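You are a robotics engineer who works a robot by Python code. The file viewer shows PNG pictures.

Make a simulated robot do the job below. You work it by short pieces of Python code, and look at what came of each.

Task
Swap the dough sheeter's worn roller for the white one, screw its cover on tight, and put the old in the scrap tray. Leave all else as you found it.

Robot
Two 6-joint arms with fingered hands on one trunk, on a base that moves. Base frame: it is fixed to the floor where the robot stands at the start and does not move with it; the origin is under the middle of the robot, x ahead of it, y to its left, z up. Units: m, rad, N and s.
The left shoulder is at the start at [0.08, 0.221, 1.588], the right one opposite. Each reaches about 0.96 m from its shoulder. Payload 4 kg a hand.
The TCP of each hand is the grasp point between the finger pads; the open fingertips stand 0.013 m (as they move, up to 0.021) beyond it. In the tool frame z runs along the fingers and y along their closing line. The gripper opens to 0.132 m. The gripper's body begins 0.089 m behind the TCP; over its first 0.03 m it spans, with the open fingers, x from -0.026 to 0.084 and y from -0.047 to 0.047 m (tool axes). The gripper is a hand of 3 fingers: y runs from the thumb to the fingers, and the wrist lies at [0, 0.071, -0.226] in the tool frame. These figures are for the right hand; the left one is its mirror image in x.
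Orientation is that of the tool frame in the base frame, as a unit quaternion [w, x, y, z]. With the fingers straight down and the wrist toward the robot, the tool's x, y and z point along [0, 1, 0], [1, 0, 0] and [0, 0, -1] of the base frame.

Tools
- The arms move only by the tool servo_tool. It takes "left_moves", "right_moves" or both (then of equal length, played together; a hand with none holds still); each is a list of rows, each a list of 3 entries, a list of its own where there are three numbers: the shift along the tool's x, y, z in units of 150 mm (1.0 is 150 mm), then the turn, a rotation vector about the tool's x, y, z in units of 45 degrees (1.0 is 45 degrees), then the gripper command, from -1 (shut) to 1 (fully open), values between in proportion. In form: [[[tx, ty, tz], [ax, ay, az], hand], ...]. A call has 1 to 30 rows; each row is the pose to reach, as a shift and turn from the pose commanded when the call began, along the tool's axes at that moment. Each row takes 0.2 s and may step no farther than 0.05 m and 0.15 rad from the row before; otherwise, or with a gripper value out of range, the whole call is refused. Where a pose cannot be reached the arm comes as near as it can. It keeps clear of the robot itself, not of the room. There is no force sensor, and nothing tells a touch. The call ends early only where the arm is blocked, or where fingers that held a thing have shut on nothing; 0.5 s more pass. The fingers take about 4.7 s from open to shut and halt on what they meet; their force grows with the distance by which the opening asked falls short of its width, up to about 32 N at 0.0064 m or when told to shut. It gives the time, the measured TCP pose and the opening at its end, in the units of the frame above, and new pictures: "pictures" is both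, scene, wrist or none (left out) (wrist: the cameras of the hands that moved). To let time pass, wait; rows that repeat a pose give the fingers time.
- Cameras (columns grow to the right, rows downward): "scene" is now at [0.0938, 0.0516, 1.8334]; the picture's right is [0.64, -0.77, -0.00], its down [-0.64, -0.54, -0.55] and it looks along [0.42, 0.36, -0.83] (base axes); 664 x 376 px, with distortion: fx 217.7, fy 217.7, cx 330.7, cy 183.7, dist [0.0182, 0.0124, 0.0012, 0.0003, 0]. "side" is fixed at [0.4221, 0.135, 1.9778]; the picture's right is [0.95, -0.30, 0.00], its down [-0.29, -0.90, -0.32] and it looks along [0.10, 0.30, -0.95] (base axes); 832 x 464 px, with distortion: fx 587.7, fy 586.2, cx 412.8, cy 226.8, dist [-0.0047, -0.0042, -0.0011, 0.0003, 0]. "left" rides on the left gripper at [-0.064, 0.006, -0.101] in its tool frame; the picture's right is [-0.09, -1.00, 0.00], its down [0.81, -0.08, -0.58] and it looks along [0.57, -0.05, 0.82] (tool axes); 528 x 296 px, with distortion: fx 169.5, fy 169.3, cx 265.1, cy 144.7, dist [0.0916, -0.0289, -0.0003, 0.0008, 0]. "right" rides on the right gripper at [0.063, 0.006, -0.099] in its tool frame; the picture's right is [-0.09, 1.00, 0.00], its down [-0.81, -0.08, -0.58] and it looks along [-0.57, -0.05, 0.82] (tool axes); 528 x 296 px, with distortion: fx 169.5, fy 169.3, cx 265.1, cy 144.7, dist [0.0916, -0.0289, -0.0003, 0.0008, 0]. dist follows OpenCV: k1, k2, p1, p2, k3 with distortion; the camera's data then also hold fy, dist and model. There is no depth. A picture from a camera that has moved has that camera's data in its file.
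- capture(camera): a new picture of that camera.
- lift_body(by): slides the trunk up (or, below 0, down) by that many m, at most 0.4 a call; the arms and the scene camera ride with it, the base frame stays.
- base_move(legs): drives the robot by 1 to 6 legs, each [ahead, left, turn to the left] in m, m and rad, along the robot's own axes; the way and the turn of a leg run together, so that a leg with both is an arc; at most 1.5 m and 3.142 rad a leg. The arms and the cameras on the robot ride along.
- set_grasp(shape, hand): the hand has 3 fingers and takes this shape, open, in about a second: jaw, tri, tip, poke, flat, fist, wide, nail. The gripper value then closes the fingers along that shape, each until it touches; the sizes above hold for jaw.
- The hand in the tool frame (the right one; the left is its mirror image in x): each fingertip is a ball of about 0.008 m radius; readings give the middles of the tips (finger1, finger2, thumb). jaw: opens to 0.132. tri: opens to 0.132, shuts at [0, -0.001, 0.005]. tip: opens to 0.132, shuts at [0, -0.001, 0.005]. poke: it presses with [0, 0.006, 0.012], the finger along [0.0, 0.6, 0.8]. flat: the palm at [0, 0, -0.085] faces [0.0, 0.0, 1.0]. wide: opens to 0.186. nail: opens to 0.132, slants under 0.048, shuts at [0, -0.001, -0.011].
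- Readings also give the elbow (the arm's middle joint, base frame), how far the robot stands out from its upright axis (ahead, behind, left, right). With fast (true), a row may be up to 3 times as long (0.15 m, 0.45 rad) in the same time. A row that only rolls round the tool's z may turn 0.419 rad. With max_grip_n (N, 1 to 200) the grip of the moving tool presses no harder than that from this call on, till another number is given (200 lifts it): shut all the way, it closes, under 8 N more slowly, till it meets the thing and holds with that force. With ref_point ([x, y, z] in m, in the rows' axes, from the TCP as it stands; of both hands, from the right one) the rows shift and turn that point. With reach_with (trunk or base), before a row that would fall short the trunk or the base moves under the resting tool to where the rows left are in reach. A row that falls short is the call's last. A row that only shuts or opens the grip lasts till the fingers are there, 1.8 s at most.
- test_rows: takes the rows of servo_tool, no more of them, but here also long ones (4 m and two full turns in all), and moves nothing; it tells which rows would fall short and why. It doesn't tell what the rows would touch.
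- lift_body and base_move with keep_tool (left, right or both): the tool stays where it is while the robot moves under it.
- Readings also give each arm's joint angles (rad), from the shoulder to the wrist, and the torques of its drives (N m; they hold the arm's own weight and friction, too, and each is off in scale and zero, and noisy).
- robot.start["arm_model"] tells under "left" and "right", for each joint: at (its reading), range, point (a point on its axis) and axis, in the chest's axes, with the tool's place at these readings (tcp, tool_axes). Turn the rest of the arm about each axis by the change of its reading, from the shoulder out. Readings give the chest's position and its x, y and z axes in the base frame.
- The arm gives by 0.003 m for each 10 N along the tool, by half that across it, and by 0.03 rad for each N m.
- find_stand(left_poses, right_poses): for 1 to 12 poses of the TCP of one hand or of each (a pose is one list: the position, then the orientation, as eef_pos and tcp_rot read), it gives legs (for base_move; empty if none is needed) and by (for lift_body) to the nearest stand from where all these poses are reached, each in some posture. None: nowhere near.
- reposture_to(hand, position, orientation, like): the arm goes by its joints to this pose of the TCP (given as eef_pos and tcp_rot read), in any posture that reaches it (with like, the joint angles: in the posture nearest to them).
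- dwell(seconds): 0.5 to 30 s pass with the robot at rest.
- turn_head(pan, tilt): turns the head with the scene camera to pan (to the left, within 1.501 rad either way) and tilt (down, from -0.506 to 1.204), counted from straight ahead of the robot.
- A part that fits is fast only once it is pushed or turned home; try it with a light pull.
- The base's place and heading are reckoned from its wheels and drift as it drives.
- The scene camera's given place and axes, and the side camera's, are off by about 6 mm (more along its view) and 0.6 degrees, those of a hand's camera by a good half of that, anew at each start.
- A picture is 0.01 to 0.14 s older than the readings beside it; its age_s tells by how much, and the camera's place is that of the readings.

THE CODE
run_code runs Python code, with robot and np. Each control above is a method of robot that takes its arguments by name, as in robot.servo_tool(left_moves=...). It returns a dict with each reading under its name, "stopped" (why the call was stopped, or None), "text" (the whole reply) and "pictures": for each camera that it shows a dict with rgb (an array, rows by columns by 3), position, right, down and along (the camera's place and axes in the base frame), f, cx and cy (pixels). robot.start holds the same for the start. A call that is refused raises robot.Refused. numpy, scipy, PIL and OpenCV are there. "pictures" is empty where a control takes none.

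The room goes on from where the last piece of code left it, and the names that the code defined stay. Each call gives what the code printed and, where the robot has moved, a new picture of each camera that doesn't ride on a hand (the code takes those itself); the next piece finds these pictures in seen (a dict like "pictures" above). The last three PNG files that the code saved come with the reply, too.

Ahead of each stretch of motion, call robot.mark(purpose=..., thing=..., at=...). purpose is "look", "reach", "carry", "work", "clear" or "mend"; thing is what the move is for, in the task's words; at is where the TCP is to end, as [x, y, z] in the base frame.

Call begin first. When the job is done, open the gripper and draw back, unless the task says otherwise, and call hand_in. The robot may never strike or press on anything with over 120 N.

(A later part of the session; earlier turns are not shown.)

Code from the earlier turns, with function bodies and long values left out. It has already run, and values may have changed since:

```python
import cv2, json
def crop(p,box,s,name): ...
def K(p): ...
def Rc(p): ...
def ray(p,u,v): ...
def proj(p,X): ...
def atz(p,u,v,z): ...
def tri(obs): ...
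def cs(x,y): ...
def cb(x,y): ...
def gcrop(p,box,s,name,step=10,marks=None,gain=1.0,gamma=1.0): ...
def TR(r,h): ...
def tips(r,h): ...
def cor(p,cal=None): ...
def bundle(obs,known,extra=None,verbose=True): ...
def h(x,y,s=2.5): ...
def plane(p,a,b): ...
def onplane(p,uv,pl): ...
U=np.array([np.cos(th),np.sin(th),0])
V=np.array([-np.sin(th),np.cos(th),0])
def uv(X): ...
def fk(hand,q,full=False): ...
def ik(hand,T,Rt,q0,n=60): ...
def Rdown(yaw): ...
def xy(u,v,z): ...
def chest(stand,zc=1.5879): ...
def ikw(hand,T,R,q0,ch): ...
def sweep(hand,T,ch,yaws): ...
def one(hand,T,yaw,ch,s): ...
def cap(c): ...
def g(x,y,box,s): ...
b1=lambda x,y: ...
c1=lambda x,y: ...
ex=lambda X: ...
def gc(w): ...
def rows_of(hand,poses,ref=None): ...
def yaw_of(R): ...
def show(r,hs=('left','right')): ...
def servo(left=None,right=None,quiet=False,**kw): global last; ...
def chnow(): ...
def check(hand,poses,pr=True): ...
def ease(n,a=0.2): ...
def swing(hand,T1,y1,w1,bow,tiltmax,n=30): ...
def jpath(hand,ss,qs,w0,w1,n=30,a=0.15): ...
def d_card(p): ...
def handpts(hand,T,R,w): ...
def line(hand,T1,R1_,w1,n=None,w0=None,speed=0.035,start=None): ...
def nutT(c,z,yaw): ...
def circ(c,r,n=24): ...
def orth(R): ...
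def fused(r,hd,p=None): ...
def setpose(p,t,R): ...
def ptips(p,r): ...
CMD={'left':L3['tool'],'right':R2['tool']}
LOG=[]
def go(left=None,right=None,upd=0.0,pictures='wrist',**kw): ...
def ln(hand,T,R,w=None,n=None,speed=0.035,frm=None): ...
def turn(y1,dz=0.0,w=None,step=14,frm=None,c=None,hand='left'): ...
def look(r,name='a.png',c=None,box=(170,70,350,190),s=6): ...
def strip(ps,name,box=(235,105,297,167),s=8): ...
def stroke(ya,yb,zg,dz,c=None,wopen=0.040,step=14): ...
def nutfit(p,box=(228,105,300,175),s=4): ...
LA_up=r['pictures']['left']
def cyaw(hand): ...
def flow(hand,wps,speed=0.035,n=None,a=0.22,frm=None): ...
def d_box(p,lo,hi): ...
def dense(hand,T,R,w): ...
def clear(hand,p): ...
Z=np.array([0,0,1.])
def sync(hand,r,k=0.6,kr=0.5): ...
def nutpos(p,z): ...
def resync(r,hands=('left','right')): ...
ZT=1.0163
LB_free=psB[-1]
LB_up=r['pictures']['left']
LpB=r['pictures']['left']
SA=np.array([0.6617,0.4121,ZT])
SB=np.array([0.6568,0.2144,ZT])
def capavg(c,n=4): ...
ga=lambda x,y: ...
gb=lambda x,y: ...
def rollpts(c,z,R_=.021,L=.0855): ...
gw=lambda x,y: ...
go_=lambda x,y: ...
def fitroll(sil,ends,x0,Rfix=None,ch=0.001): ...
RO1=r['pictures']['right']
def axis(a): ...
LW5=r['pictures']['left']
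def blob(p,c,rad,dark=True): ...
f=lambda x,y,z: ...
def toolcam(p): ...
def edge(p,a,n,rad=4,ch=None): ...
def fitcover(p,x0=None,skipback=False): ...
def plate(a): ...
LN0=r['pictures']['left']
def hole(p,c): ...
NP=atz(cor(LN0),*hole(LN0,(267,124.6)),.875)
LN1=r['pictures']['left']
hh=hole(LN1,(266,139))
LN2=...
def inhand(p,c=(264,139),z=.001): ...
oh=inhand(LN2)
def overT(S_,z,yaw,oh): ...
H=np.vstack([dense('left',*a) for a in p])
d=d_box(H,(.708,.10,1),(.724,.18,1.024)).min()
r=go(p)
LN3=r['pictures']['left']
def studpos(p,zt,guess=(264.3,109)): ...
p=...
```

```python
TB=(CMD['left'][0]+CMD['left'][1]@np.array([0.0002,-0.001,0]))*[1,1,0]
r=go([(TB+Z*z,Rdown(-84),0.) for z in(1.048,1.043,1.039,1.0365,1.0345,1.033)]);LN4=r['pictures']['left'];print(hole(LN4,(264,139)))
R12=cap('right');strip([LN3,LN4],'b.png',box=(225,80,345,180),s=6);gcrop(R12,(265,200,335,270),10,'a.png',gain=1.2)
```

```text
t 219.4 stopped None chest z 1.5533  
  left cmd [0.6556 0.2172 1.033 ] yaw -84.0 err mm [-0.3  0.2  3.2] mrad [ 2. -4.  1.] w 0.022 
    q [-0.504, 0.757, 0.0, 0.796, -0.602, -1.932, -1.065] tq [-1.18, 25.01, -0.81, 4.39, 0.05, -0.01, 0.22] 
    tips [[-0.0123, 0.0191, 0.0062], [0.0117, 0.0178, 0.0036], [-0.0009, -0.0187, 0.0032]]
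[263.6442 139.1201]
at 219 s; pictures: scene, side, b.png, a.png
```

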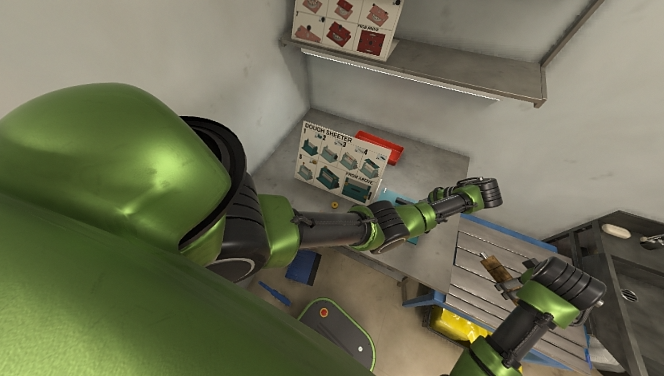

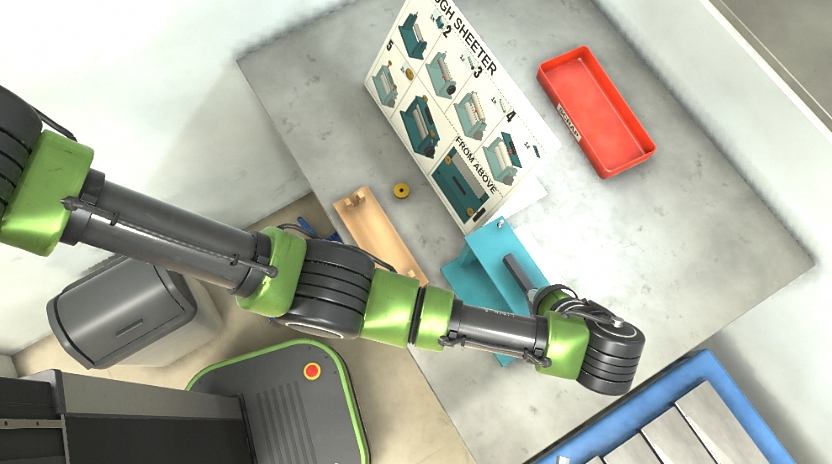

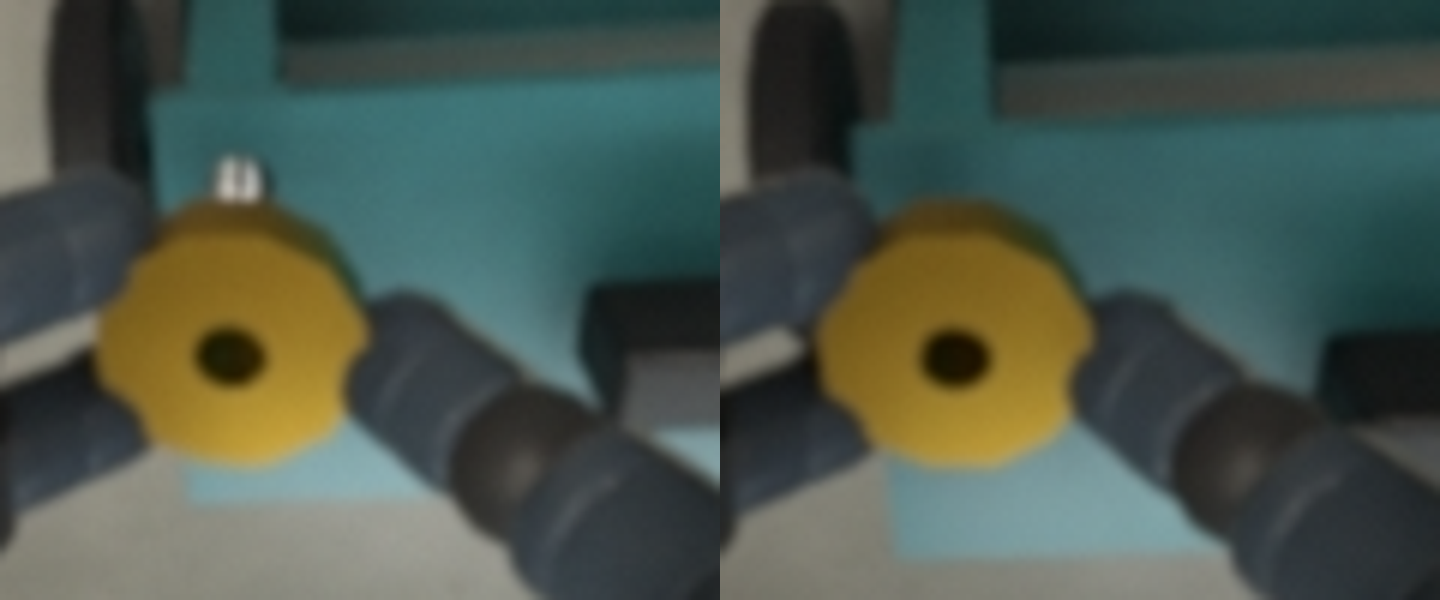

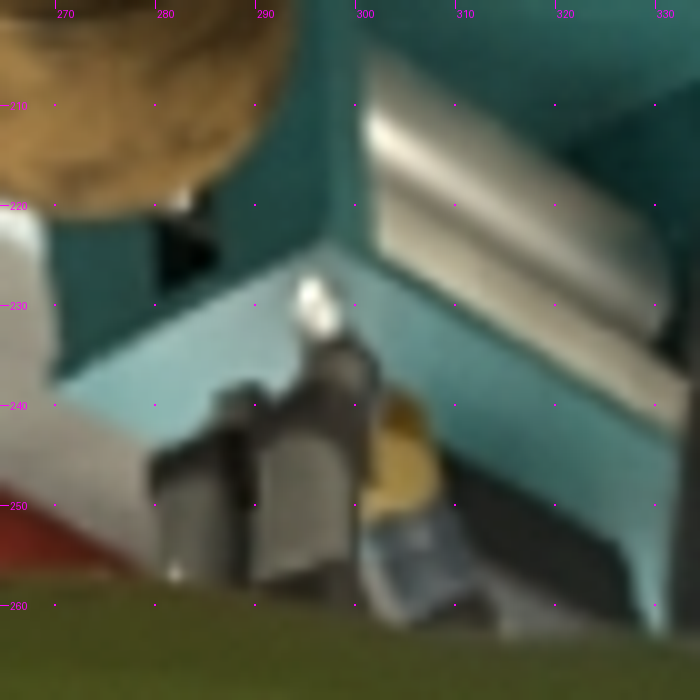

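```python
def edges_tool(p,zt,yaw,stud):
    # cover edges near stud B, returned in tool frame relative coordinates (u,v from TCP)
    q=toolcam(p);R=Rdown(yaw);out={}
    for n,pts_,dirn,z in(('front',[(-.0135,s) for s in(-.009,.012,.02,.03)],V,1.0023),('right',[(s,-.012) for s in(-.010,-.006,.05,.058)],U,1.0023),('back',[(.0665,s) for s in(0,.01,.02)],V,1.0023),('hfoot',[(.0195,s) for s in(.06,.066,.07)],V,1.0023),('hend',[(s,.056) for s in(.022,.028)],U,1.0023)):
        P_=np.array([stud+R.T@(a*U+b*V)+[0,0,zt-z] for a,b in pts_]);a=proj(q,P_);t=proj(q,P_+R.T@dirn*.001)-a;nn=np.stack([t[:,1],-t[:,0]],1);nn/=np.linalg.norm(nn,axis=1)[:,None]
        E=[edge(p,a[i],nn[i],3.5)[0] for i in range(len(a))];ax=U if dirn is V else V
        out[n]=np.array([(R@atz(q,*e,zt-z))@ax for e in E])*1e3
    return out
e3=edges_tool(LN3,1.0512,-84,np.array([.0005,.0015,0]));print(e3)
for zt in(1.0345,1.036): e4=edges_tool(LN4,zt,-84,np.array([.0003,.0025,0]));print(zt,{k:(e4[k]-e3[k]).round(1) for k in e3})
print(inhand(LN4),inhand(LB_up))
c,s_=nutfit(LB_free);print('free: stud top in tool',atz(toolcam(LB_free),*s_,-.0005))
```

```text
{'front': array([-15.0929, -13.7552, -13.5759, -13.6634]), 'right': array([-14.1917, -14.2943, -16.0212, -14.7032]), 'back': array([66.1586, 66.0048, 66.4708]), 'hfoot': array([20.464 , 20.3481, 20.2335]), 'hend': array([55.3384, 55.0527])}
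1.0345 {'front': array([-0.9, -1.4, -0.7, -0.2]), 'right': array([-1. ,  0.3,  0.2, -0.9]), 'back': array([-1.5, -1.1, -1.4]), 'hfoot': array([-1. , -1. , -0.9]), 'hend': array([-1.9, -1.9])}
1.036 {'front': array([-0.7, -1.6, -0.2,  0.4]), 'right': array([-1.2, -0.7,  0. , -1.2]), 'back': array([-0.2,  0.4,  0.1]), 'hfoot': array([0.1, 0.1, 0.1]), 'hend': array([-1.2, -1.3])}
[0.0007 0.0016 0.    ] [0.001  0.0004 0.    ]
free: stud top in tool [ 0.0006  0.0006 -0.0005]
at 219 s; pictures: none, as the robot has not moved
```

```python
def wrench(ra,rb,pt=np.array([0,0,.01]),hand='left',mz=False):
    q=rb[hand+'_joint angles'];t,R,ax,P_=fk(hand,q,True);c=t+R@pt;J=np.cross(ax,c-P_)@R
    if mz: J=np.c_[J,ax@R[:,2]]
    d=np.array(rb[hand+'_joint torques'])-np.array(ra[hand+'_joint torques']);w=1/np.array([.5,.8,1e9,.4,.08,.08,.05])
    A=-J*w[:,None];F=np.linalg.lstsq(A,d*w,rcond=None)[0];return F.round(2),np.sqrt(np.diag(np.linalg.inv(A.T@A))).round(2),(A@F-d*w).round(1)
print(wrench(LOG[-2],LOG[-1]))
rup=[a for a in LOG if abs(a['clock']-154.8)<.06][0];print(wrench(rup,LOG[-1]))
a,b=[[x for x in LOG if abs(x['clock']-t)<.06][0] for t in(99.5,97.9)];print('check: deflection +5.4,+4.8 world',Rdown(-66).T@[5.4,4.8,-1.1],wrench(a,b))
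LN4b=capavg('left',6);strip([LB_free,LB_up,LN4b],'b.png')
```

```text
(array([-0.17, -0.33, -6.9 ]), array([0.28, 0.37, 0.84]), array([ 1. ,  0.2, -0. ,  0.2,  0.2,  0.2, -0.5]))
(array([-0.25, -0.53, -7.29]), array([0.28, 0.37, 0.84]), array([ 1.5, -0.3, -0. ,  0.9,  0.5,  0.1, -0.3]))
check: deflection +5.4,+4.8 world [ 6.8855 -2.1886  1.1   ] (array([ 9.55, -3.92,  3.98]), array([0.27, 0.35, 0.83]), array([ 1.4, -0.3, -0. ,  0.7,  3.1, -2.1,  5. ]))
at 219 s; pictures: b.png
```

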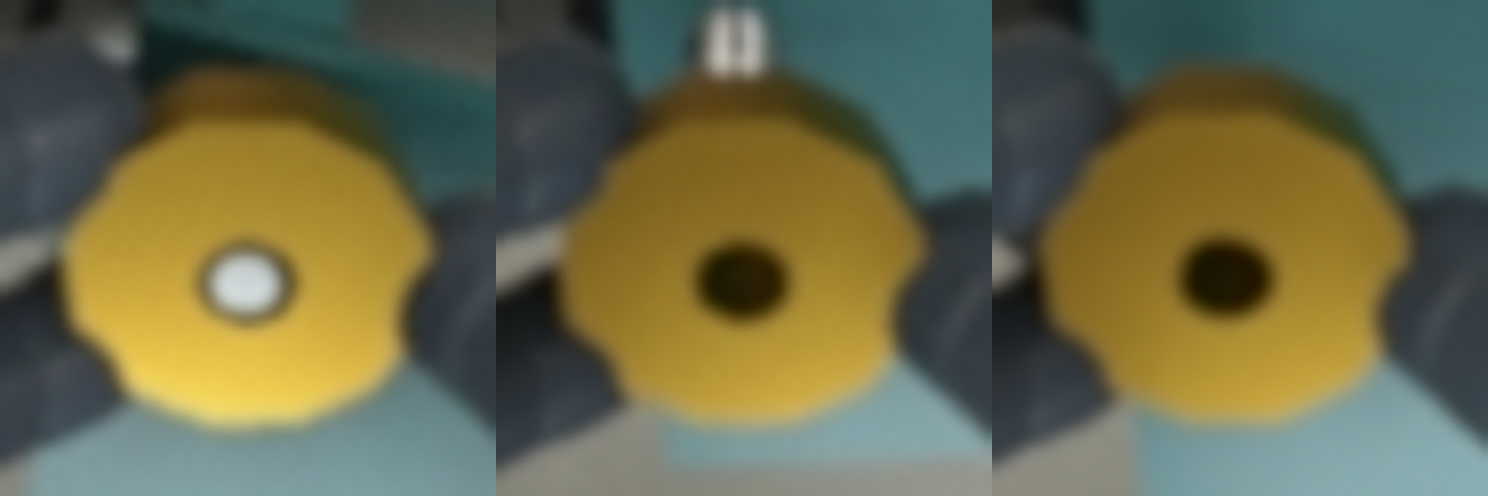

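```python
rfree=LOG[-2]
TB1=TB+Rdown(-84)@np.array([-0.0003,0.001,0])
r=go([(T+Z*z,Rdown(-84),0.) for T,z in((TB,1.0365),(TB1,1.037),(TB1,1.036),(TB1,1.0345),(TB1,1.033))]);LN5=r['pictures']['left'];print(wrench(rfree,r)[0],inhand(LN5))
for zt in(1.033,1.036): e4=edges_tool(LN5,zt,-84,np.array([.0005,.0015,0]));print(zt,{k:(e4[k]-e3[k]).round(1) for k in e3})
strip([LN4,LN5],'b.png',box=(225,80,345,180),s=6)
```

```text
t 220.8 stopped None chest z 1.5533  
  left cmd [0.6555 0.2161 1.033 ] yaw -84.0 err mm [-0.6 -0.1  2.4] mrad [ 2. -4.  1.] w 0.022 
    q [-0.506, 0.761, 0.0, 0.789, -0.6, -1.93, -1.061] tq [-0.25, 25.97, -1.1, 4.93, -0.16, -0.09, 0.29] 
    tips [[-0.0123, 0.0191, 0.0062], [0.0117, 0.0178, 0.0036], [-0.0009, -0.0187, 0.0032]]
[-0.55  0.29 -5.39] [0.0006 0.0015 0.    ]
1.033 {'front': array([-0.5, -1.4, -0.6, -0.4]), 'right': array([-0.2,  0.7,  2.3,  0.7]), 'back': array([-1.6, -1.9, -2.2]), 'hfoot': array([-1., -1., -1.]), 'hend': array([-0.7, -0.6])}
1.036 {'front': array([-0.1, -1.1,  0.5,  0.9]), 'right': array([-0.2, -0.7,  1.8,  0.5]), 'back': array([1.4, 1.1, 0.8]), 'hfoot': array([1. , 1. , 1.1]), 'hend': array([0.6, 0.6])}
at 221 s; pictures: scene, side, b.png
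```

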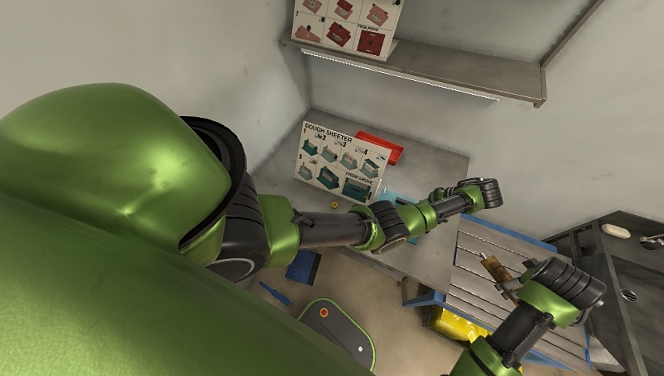

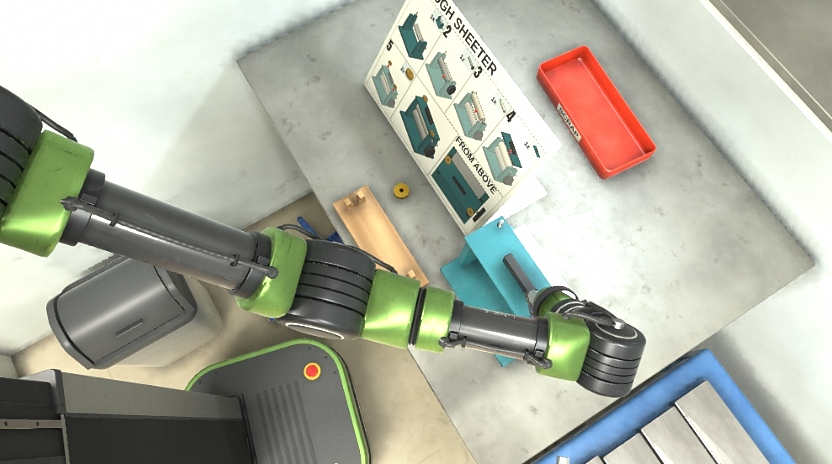

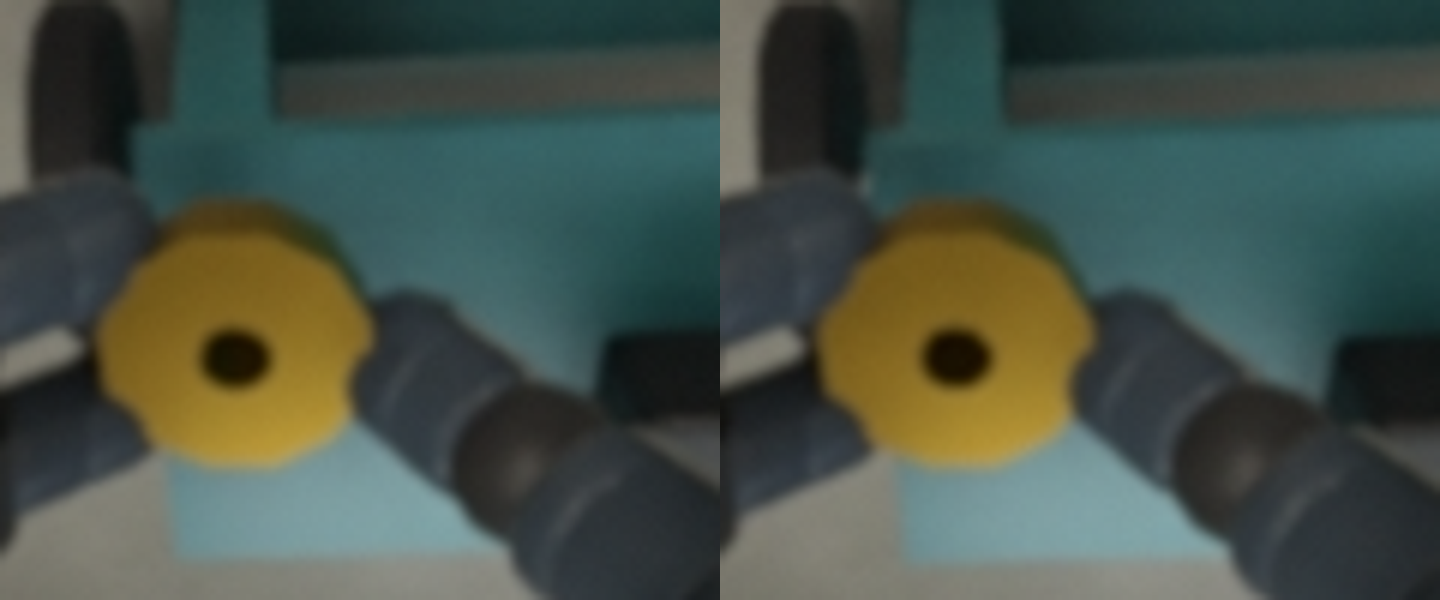

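```python
OFF=np.array([0.0006,0.0015,0])
robot.mark(purpose='work',thing='near nut of the cover',at=[float(SB[0]),float(SB[1]),1.017])
r=go(turn(-104,dz=-0.001,step=5));LN6=r['pictures']['left'];print(inhand(LN6))
strip([LN5,LN6],'b.png',box=(225,80,345,180),s=6)
```

```text
t 222.4 stopped None chest z 1.5532  
  left cmd [0.656  0.2163 1.032 ] yaw -104.0 err mm [1.4 0.5 3.4] mrad [ 0. -3.  1.] w 0.0226 
    q [-0.52, 0.668, 0.0, 0.956, -0.686, -1.785, -1.388] tq [-0.72, 22.09, -0.94, 5.06, -0.37, 0.0, 0.16] 
    tips [[-0.0123, 0.0188, 0.0048], [0.0113, 0.0157, 0.0041], [-0.0009, -0.0187, 0.0032]]
[0.0009 0.0011 0.    ]
at 222 s; pictures: scene, side, b.png
```

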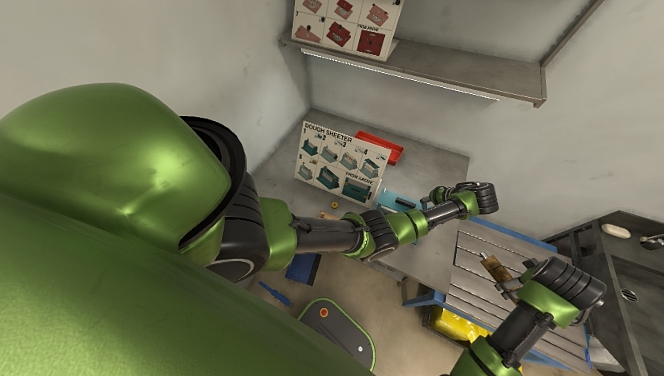

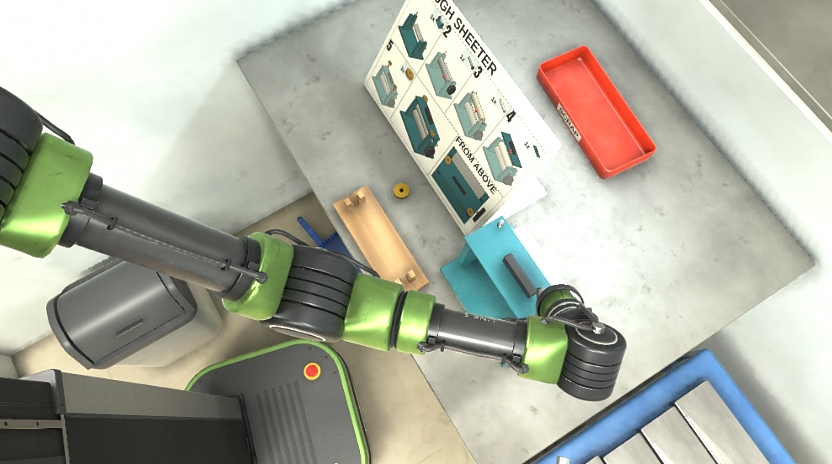

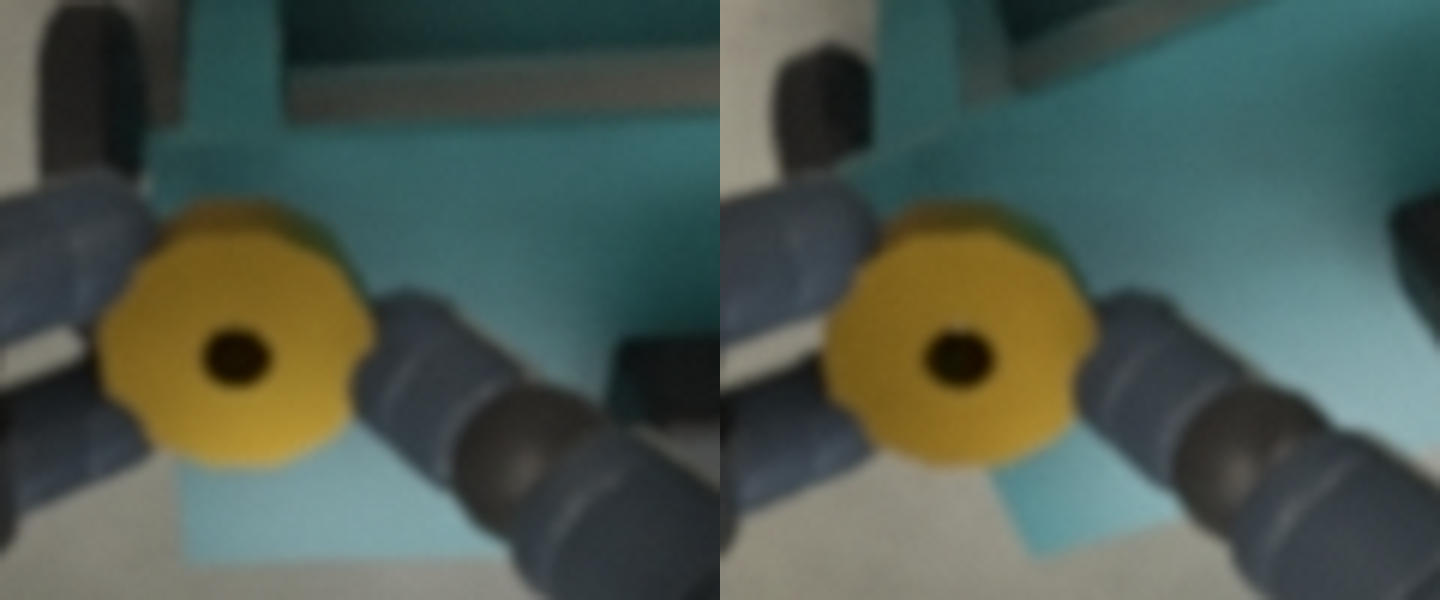

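```python
LN6b=capavg('left',8)
def bright(p,k): q=dict(p);q['rgb']=np.clip(p['rgb']*k,0,255).astype(np.uint8);return q
strip([bright(a,1.5) for a in(LB_up,LN4b,LN6b)],'b.png',box=(235,108,295,163),s=9)
for n,p in(('up',LB_up),('N3',LN3),('N4',LN4b),('N5',LN5),('N6',LN6b)):
    c=int(round(hole(p,(264,139))[0]));print(n,p['rgb'][110:162,c-1:c+2,0].mean(1).round().astype(int).tolist())
for zt in(1.034,1.0355): e4=edges_tool(LN6b,zt,-104,np.array([.0005,.0015,0]));print(zt,{k:(e4[k]-e3[k]).round(1) for k in e3})
R13=capavg('right');gcrop(R13,(265,200,335,270),10,'a.png',gain=1.2)
```

```text
up [150, 159, 169, 155, 118, 88, 82, 84, 88, 99, 114, 124, 127, 128, 130, 130, 130, 132, 134, 137, 137, 138, 140, 138, 124, 93, 59, 40, 37, 38, 36, 35, 35, 46, 82, 127, 162, 175, 179, 181, 185, 187, 190, 193, 196, 196, 192, 177, 154, 135, 126, 127]
N3 [163, 173, 163, 125, 91, 85, 86, 90, 100, 114, 126, 130, 131, 131, 131, 131, 132, 133, 136, 138, 138, 139, 138, 125, 98, 62, 37, 33, 33, 35, 34, 35, 38, 64, 111, 152, 168, 172, 174, 176, 178, 180, 183, 184, 184, 183, 176, 162, 144, 133, 129, 131]
N4 [44, 48, 58, 69, 75, 80, 81, 84, 92, 109, 123, 129, 130, 130, 131, 131, 132, 134, 135, 137, 138, 140, 140, 132, 109, 71, 38, 29, 29, 30, 31, 31, 34, 56, 100, 143, 166, 174, 176, 179, 181, 183, 186, 188, 190, 190, 183, 166, 143, 127, 123, 124]
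N5 [39, 44, 54, 65, 72, 76, 77, 81, 89, 104, 113, 116, 116, 117, 119, 119, 119, 121, 123, 124, 126, 128, 126, 117, 94, 59, 30, 24, 24, 25, 26, 25, 28, 52, 96, 136, 155, 159, 161, 163, 165, 167, 169, 171, 173, 173, 168, 153, 132, 118, 114, 115]
N6 [41, 44, 50, 54, 58, 61, 63, 70, 85, 106, 120, 126, 126, 126, 126, 126, 126, 127, 128, 128, 128, 128, 127, 123, 105, 68, 32, 20, 20, 21, 22, 23, 26, 42, 77, 112, 131, 137, 138, 138, 139, 139, 140, 141, 141, 140, 139, 142, 145, 145, 142, 141]
1.034 {'front': array([-1.2, -2. , -1.6, -1.1]), 'right': array([3. , 3.2, 2. , 0.6]), 'back': array([-1.8, -1.6,  3.5]), 'hfoot': array([-1.5, -1.4, -1.2]), 'hend': array([-0.6, -0.5])}
1.0355 {'front': array([-1. , -1.9, -1. , -0.6]), 'right': array([2.7, 3.1, 1.6, 0. ]), 'back': array([-0.4, -0.2,  3.8]), 'hfoot': array([-0.6, -0.4, -0.3]), 'hend': array([-0.1, -0.1])}
at 222 s; pictures: b.png, a.png
```

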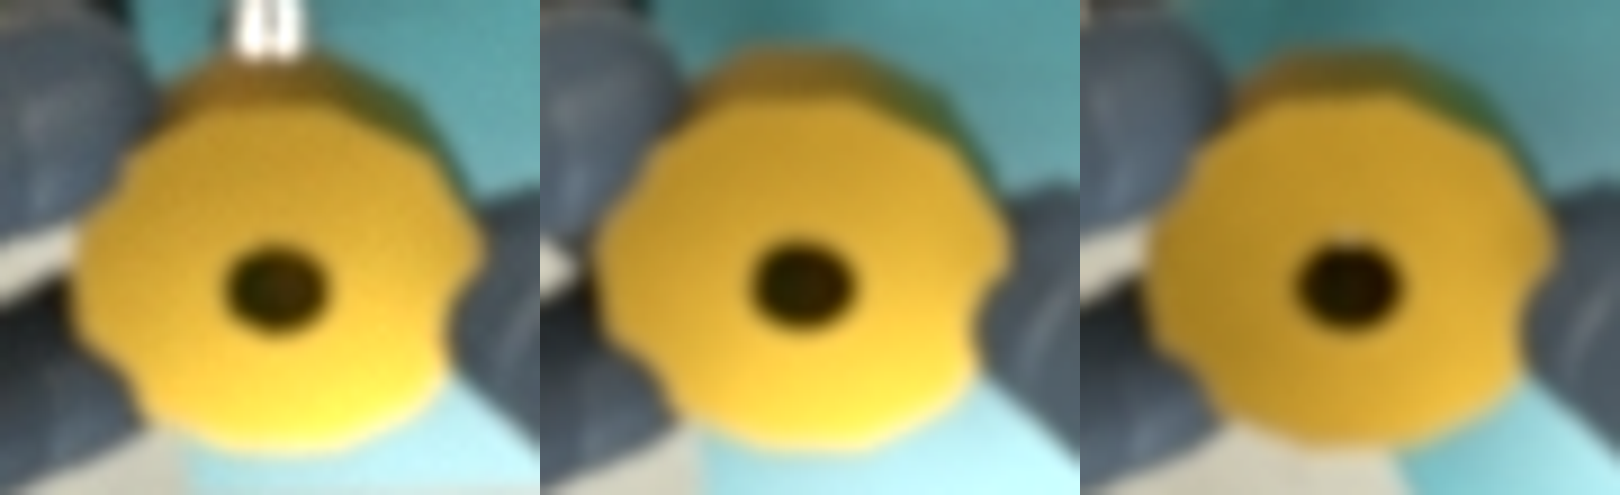

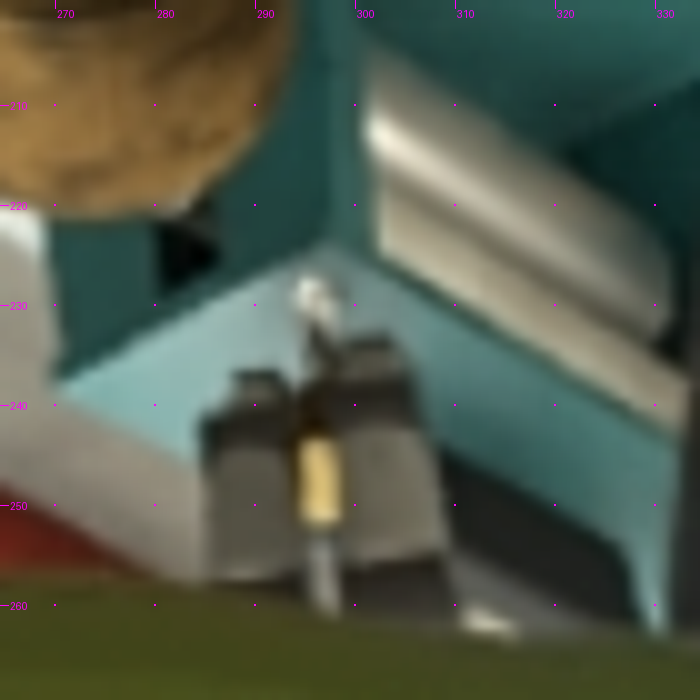

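```python
T0=CMD['left'][0]*[1,1,0];T1=T0+Rdown(-104)@np.array([0.0015,0.0004,0])
r=go([(T+Z*z,Rdown(-104),0.) for T,z in((T0,1.035),(T1,1.0362),(T1,1.0355),(T1,1.0338),(T1,1.032))]);LN7=r['pictures']['left'];print(inhand(LN7))
strip([LN6,LN7],'b.png',box=(225,80,345,180),s=6)
```

```text
t 223.6 stopped None chest z 1.5533  
  left cmd [0.6573 0.2156 1.032 ] yaw -104.0 err mm [-0.9  0.8  4.2] mrad [-0. -2. -2.] w 0.0226 
    q [-0.522, 0.67, 0.0, 0.953, -0.686, -1.784, -1.388] tq [-0.39, 24.21, -0.97, 4.83, 0.05, 0.05, 0.25] 
    tips [[-0.0123, 0.0188, 0.0048], [0.0113, 0.0157, 0.0041], [-0.0009, -0.0187, 0.0032]]
[0.0008 0.0009 0.    ]
at 224 s; pictures: scene, side, b.png
```

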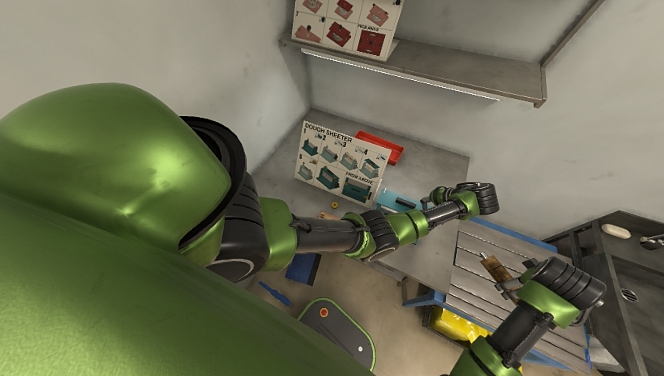

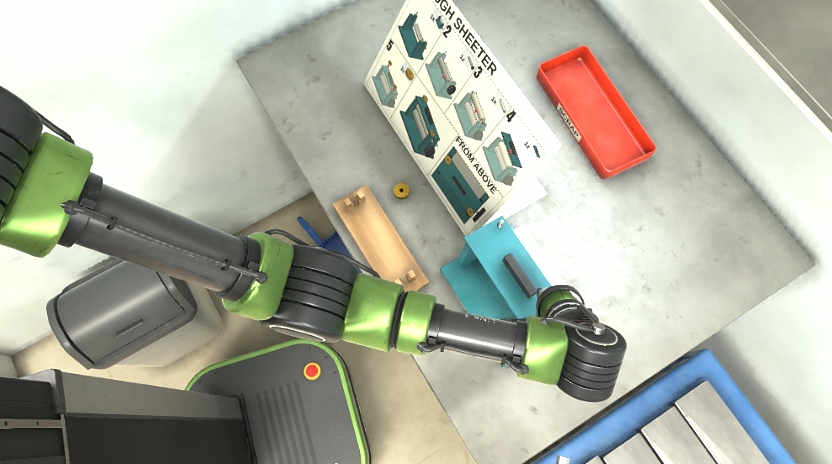

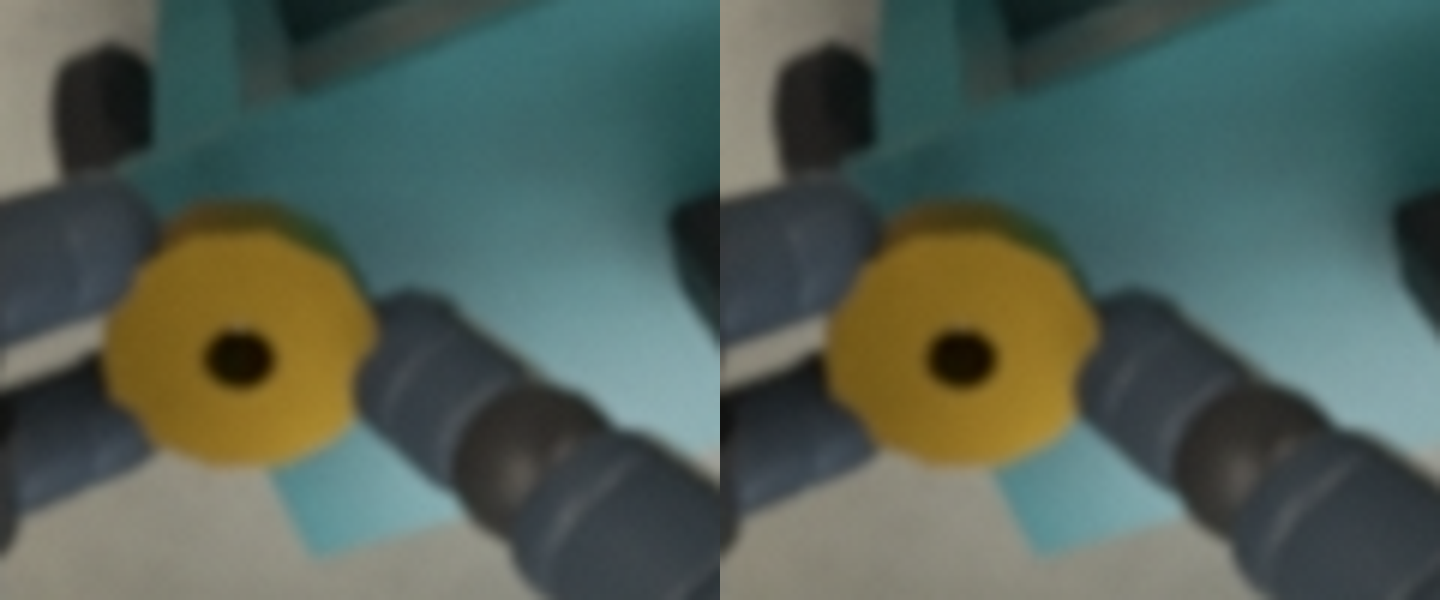

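```python
def rawpose(rr):
    p=dict(rr['pictures']['left']);p['raw']=rr['pictures']['left']['raw'];setpose(p,*fused(rr,'left'));return p
at=lambda t:[x for x in LOG if abs(x['clock']-t)<.06][0]
est=[]
for k,t in enumerate((99.5,105.2,111.9,118.6,125.3,131.9,138.6,145.3)): est.append(nutpos(rawpose(at(t)),ZT+.00044*(k+1)))
est.append(nutpos(rawpose(at(152.0)),ZT+.0058));est=np.array(est);print(est,est.mean(0),est.std(0))
for rr in LOG[-4:]:
    p=rawpose(rr);print(rr['clock'],atz(cor(p),*hole(p,(264,139)),1.0348),p['tool'][0])
def shift(a,b,box):
    f=lambda p:cv2.GaussianBlur(p['rgb'][box[1]:box[3],box[0]:box[2]].mean(2).astype(np.float32),(0,0),1)
    W_=np.eye(2,3,dtype=np.float32);cc,W_=cv2.findTransformECC(f(a),f(b),W_,cv2.MOTION_TRANSLATION,(3,100,1e-6),None,1);return W_[:,2].round(2)
LN7b=capavg('left',8)
for box in((228,80,285,106),(325,100,365,135),(265,160,296,180)): print(shift(LN6b,LN7b,box))
gcrop(LN7b,(0,0,528,296),2.5,'a.png',step=20,gain=1.4)
gcrop(RO1,(225,215,285,262),18,'b.png',step=100);gcrop(LW5,(200,225,260,280),16,'c.png',step=100)
```

```text
[[0.6572 0.2156 1.0167]
 [0.6588 0.2153 1.0172]
 [0.6589 0.2151 1.0176]
 [0.6582 0.2157 1.0181]
 [0.659  0.215  1.0185]
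 [0.659  0.2155 1.0189]
 [0.6582 0.2142 1.0194]
 [0.6589 0.215  1.0198]
 [0.6582 0.2151 1.0221]] [0.6585 0.2152 1.0187] [0.0006 0.0004 0.0015]
219.4 [0.6565 0.2159 1.0348] [0.6553 0.2173 1.0362]
220.8 [0.6553 0.2146 1.0348] [0.6548 0.216  1.0354]
222.4 [0.6577 0.2156 1.0348] [0.6573 0.2168 1.0354]
223.6 [0.6572 0.2153 1.0348] [0.6564 0.2163 1.0362]
[ 0.29 -0.06]
[ 0.62 -0.43]
Traceback (most recent call last):
  File "code81", line 14, in <module>
    for box in((228,80,285,106),(325,100,365,135),(265,160,296,180)): print(shift(LN6b,LN7b,box))
                                                                            ~~~~~^^^^^^^^^^^^^^^
  File "code81", line 12, in shift
    W_=np.eye(2,3,dtype=np.float32);cc,W_=cv2.findTransformECC(f(a),f(b),W_,cv2.MOTION_TRANSLATION,(3,100,1e-6),None,1);return W_[:,2].round(2)
                                          ~~~~~~~~~~~~~~~~~~~~^^^^^^^^^^^^^^^^^^^^^^^^^^^^^^^^^^^^^^^^^^^^^^^^^^^^^^^^^
cv2.error: OpenCV(4.12.0) /io/opencv/modules/video/src/ecc.cpp:589: error: (-7:Iterations do not converge) The algorithm stopped before its convergence. The correlation is going to be minimized. Images may be uncorrelated or non-overlapped in function 'findTransformECC'
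at 224 s; pictures: none, as the robot has not moved
```

```python
r=go([(T1+Z*z,Rdown(-104),0.) for z in(1.036,1.0385)]);LN8=capavg('left',6);rfree=r;print(inhand(LN8))
print('force before',wrench(r,LOG[-2])[0],wrench(r,LOG[-3])[0])
for n,p,zts in(('N7',LN7b,(1.0355,)),('N8',LN8,(1.0375,1.039))):
    for zt in zts: e4=edges_tool(p,zt,-104,np.array([.000,.0012,0]));print(n,zt,{k:(e4[k]-e3[k]).round(1) for k in e3})
strip([LN7b,LN8],'b.png',box=(225,80,345,180),s=6)
```

```text
t 225.1 stopped None chest z 1.5529  
  left cmd [0.6573 0.2156 1.0385] yaw -104.0 err mm [-0.6 -0.1  1.2] mrad [-1. -1. -2.] w 0.0226 
    q [-0.522, 0.667, 0.0, 0.97, -0.688, -1.796, -1.398] tq [0.41, 27.33, -1.15, 6.73, -0.44, -0.13, 0.19] 
    tips [[-0.0123, 0.0188, 0.0048], [0.0113, 0.0157, 0.0041], [-0.0009, -0.0187, 0.0032]]
[0.0007 0.0009 0.    ]
force before [-0.42 -0.64 -5.85] [-0.13  0.9  -5.85]
N7 1.0355 {'front': array([-1.2, -2.2, -1.2, -0.6]), 'right': array([2.5, 3.5, 2.3, 0.8]), 'back': array([-0.5, -0.2,  3.6]), 'hfoot': array([-0.8, -0.7, -0.5]), 'hend': array([0.5, 0.4])}
N8 1.0375 {'front': array([-1.3, -2. , -2. , -1.8]), 'right': array([1.8, 2.9, 2.9, 1.5]), 'back': array([-2.8, -2.4, -4.5]), 'hfoot': array([-2.5, -2.3, -2.3]), 'hend': array([-0.2, -0. ])}
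N8 1.039 {'front': array([-1.3, -1.6, -1.5, -1.2]), 'right': array([1.1, 2.5, 2.4, 1.1]), 'back': array([-1.4, -0.9, -3.8]), 'hfoot': array([-1.5, -1.4, -1.4]), 'hend': array([0.2, 0.3])}
at 225 s; pictures: scene, side, b.png
```

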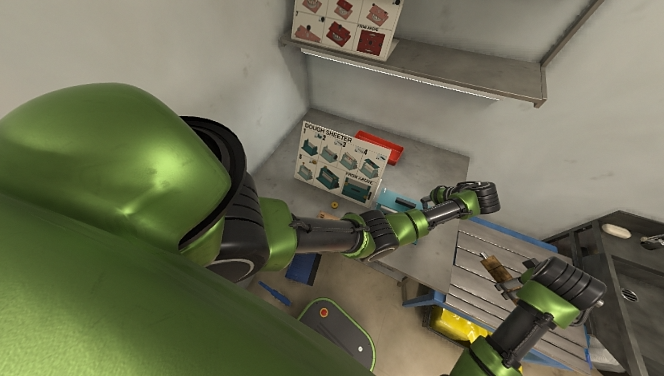

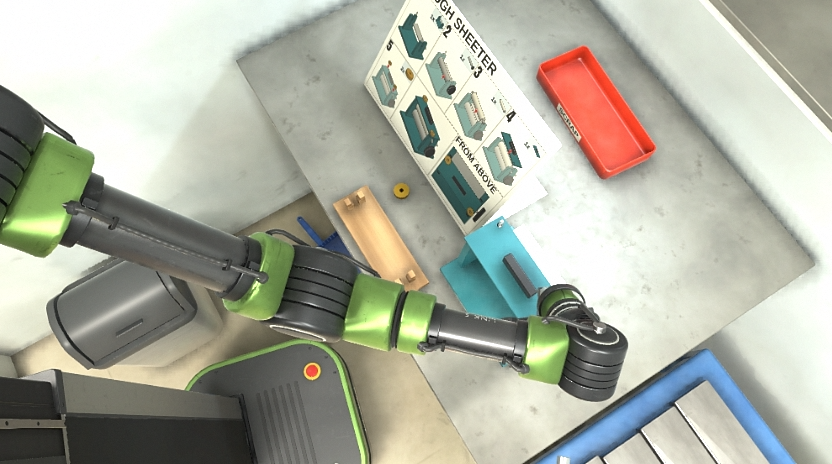

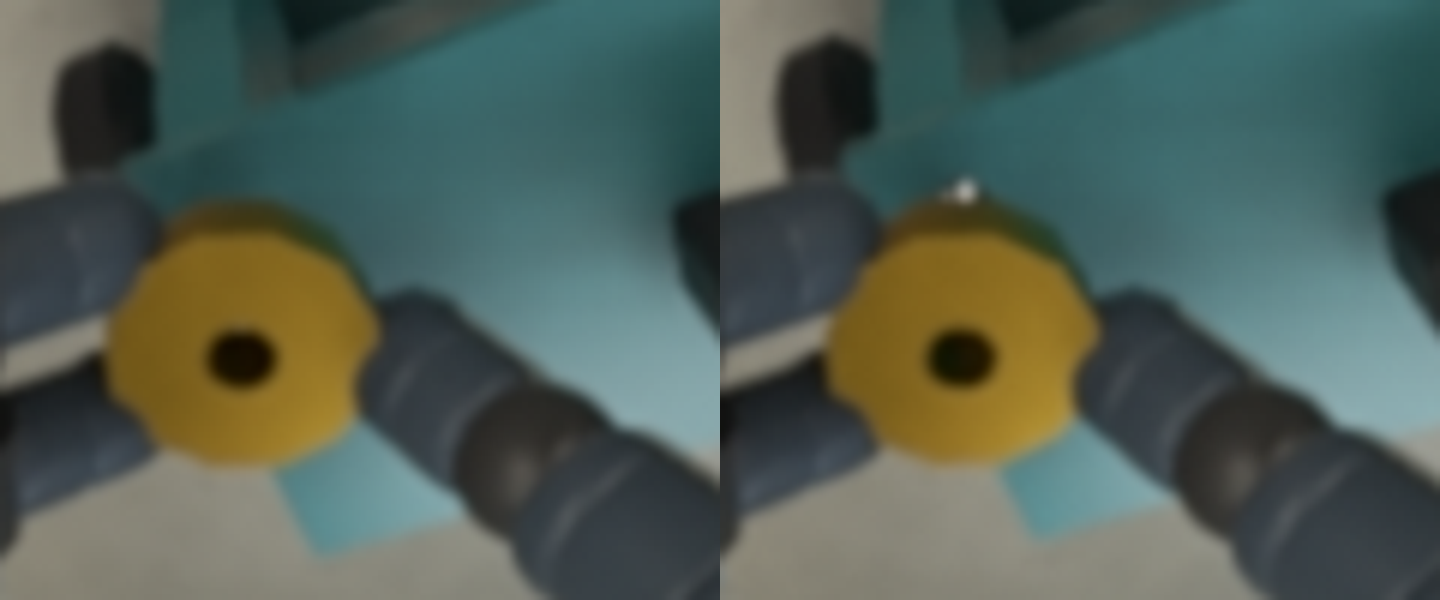

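```python
T2=T1+Rdown(-104)@np.array([0.0003,0.0,0])
r=go([(T2+Z*z,Rdown(-104),0.) for z in(1.037,1.0355,1.034,1.0325)]);LN9=capavg('left',6);print(inhand(LN9),wrench(rfree,r)[0])
for zt in(1.033,1.0355): e4=edges_tool(LN9,zt,-104,np.array([-.0005,.0012,0]));print(zt,{k:(e4[k]-e3[k]).round(1) for k in e3})
strip([LN7b,LN9],'b.png',box=(225,80,345,180),s=6)
```

```text
t 226.3 stopped None chest z 1.5534  
  left cmd [0.6576 0.2155 1.0325] yaw -104.0 err mm [-1.   1.6  3.3] mrad [-1. -2. -2.] w 0.0226 
    q [-0.52, 0.668, 0.0, 0.956, -0.686, -1.784, -1.391] tq [-0.04, 25.57, -1.14, 4.92, -0.24, -0.12, 0.24] 
    tips [[-0.0123, 0.0188, 0.0048], [0.0113, 0.0157, 0.0041], [-0.0009, -0.0187, 0.0032]]
[0.0008 0.0008 0.    ] [-0.05  0.21 -4.1 ]
1.033 {'front': array([-1.8, -2.5, -2.5, -2.2]), 'right': array([3.4, 3.8, 2.5, 1.1]), 'back': array([-3.7, -3.3,  2.9]), 'hfoot': array([-3.4, -3.1, -2.9]), 'hend': array([-0.9, -0.8])}
1.0355 {'front': array([-1.7, -2.2, -1.7, -1.3]), 'right': array([2.4, 3.4, 1.7, 0.4]), 'back': array([-1.4, -1.1,  3.5]), 'hfoot': array([-1.9, -1.6, -1.4]), 'hend': array([-0.2, -0.1])}
at 226 s; pictures: scene, side, b.png
```

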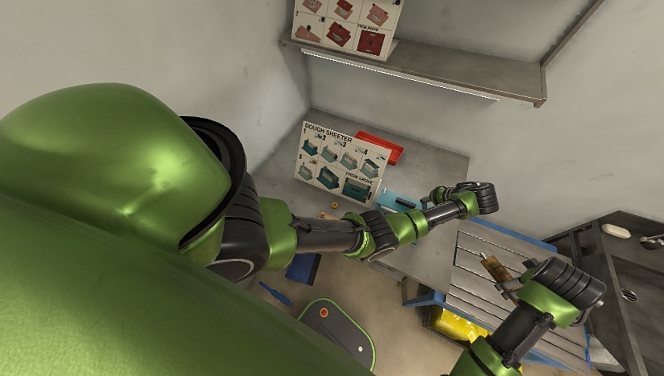

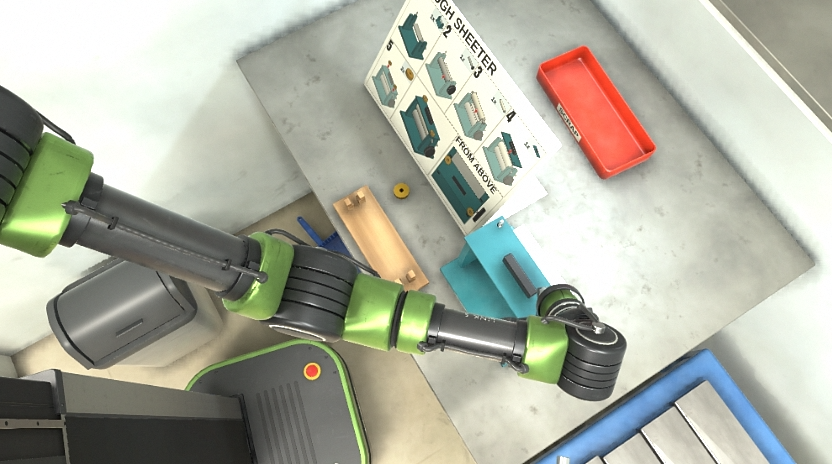

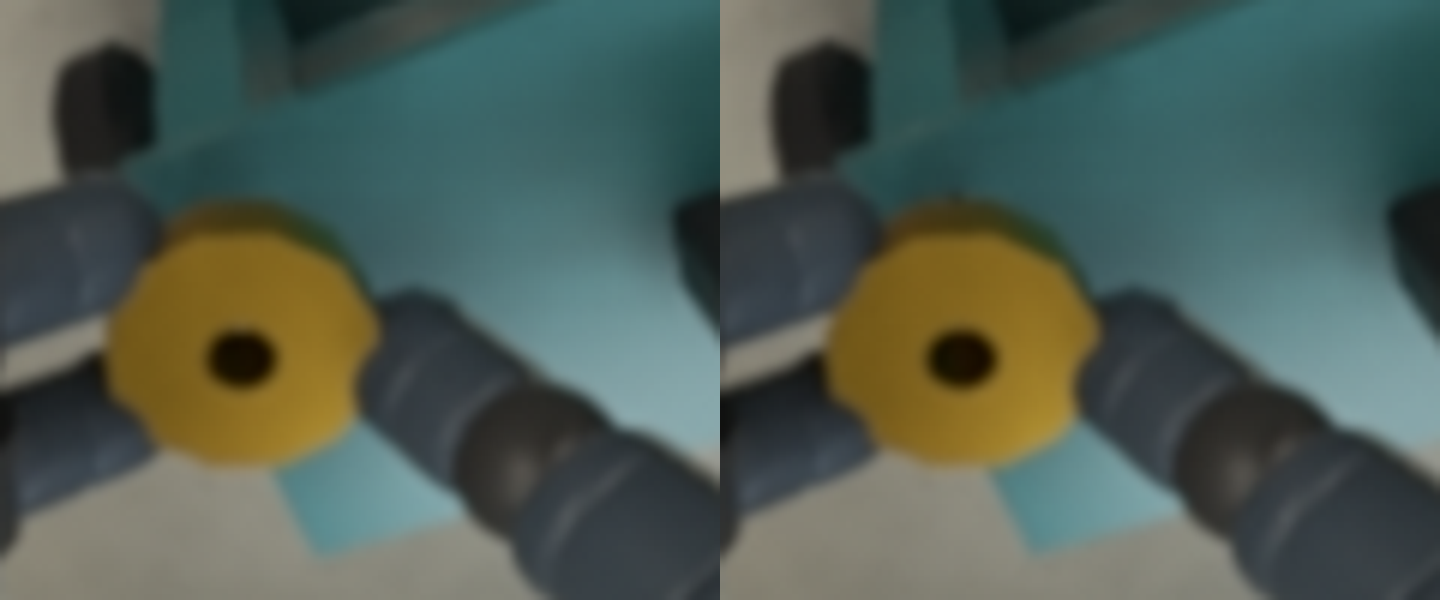

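```python
T3=T2-U*.0014-V*.0005
p=[(T3+Z*1.033,Rdown(-104),0.)]+[(T3+rad*(np.cos(a)*U+np.sin(a)*V)+Z*1.0328,Rdown(-104),0.) for a,rad in zip(np.radians(200+np.arange(10)*40),[.0012]+[.002]*8+[.0012])]+[(T3+Z*1.0325,Rdown(-104),0.)]
r=go(p);LN10=capavg('left',6);print(inhand(LN10),wrench(rfree,r)[0])
for zt in(1.033,1.0355): e4=edges_tool(LN10,zt,-104,np.array([.0005,.0012,0]));print(zt,{k:(e4[k]-e3[k]).round(1) for k in e3})
strip([LN9,LN10],'b.png',box=(225,80,345,180),s=6)
```

```text
t 228.9 stopped None chest z 1.5519  
  left cmd [0.6564 0.2147 1.0325] yaw -104.0 err mm [ 0.4 -0.   0.3] mrad [-0. -4. -1.] w 0.0227 
    q [-0.524, 0.667, 0.0, 0.956, -0.686, -1.782, -1.384] tq [-1.1, 26.23, -0.84, 5.57, -0.18, -0.58, -0.26] 
    tips [[-0.0123, 0.0188, 0.0048], [0.0113, 0.0157, 0.0041], [-0.0004, -0.0194, 0.0029]]
[0.0007 0.0007 0.    ] [ 2.97 -0.69 -0.1 ]
1.033 {'front': array([-1. , -2. , -2. , -1.3]), 'right': array([0.2, 0.2, 2.9, 1.4]), 'back': array([-1.4, -1.2,  3.5]), 'hfoot': array([-1.4, -1.5, -1.3]), 'hend': array([0.7, 0.8])}
1.0355 {'front': array([-0.9, -1.8, -1.5, -0.4]), 'right': array([ 2.6, -0.5,  2.2,  0.7]), 'back': array([1.1, 1.2, 3.9]), 'hfoot': array([0.3, 0.1, 0.2]), 'hend': array([1.2, 1.5])}
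at 229 s; pictures: scene, side, b.png
```

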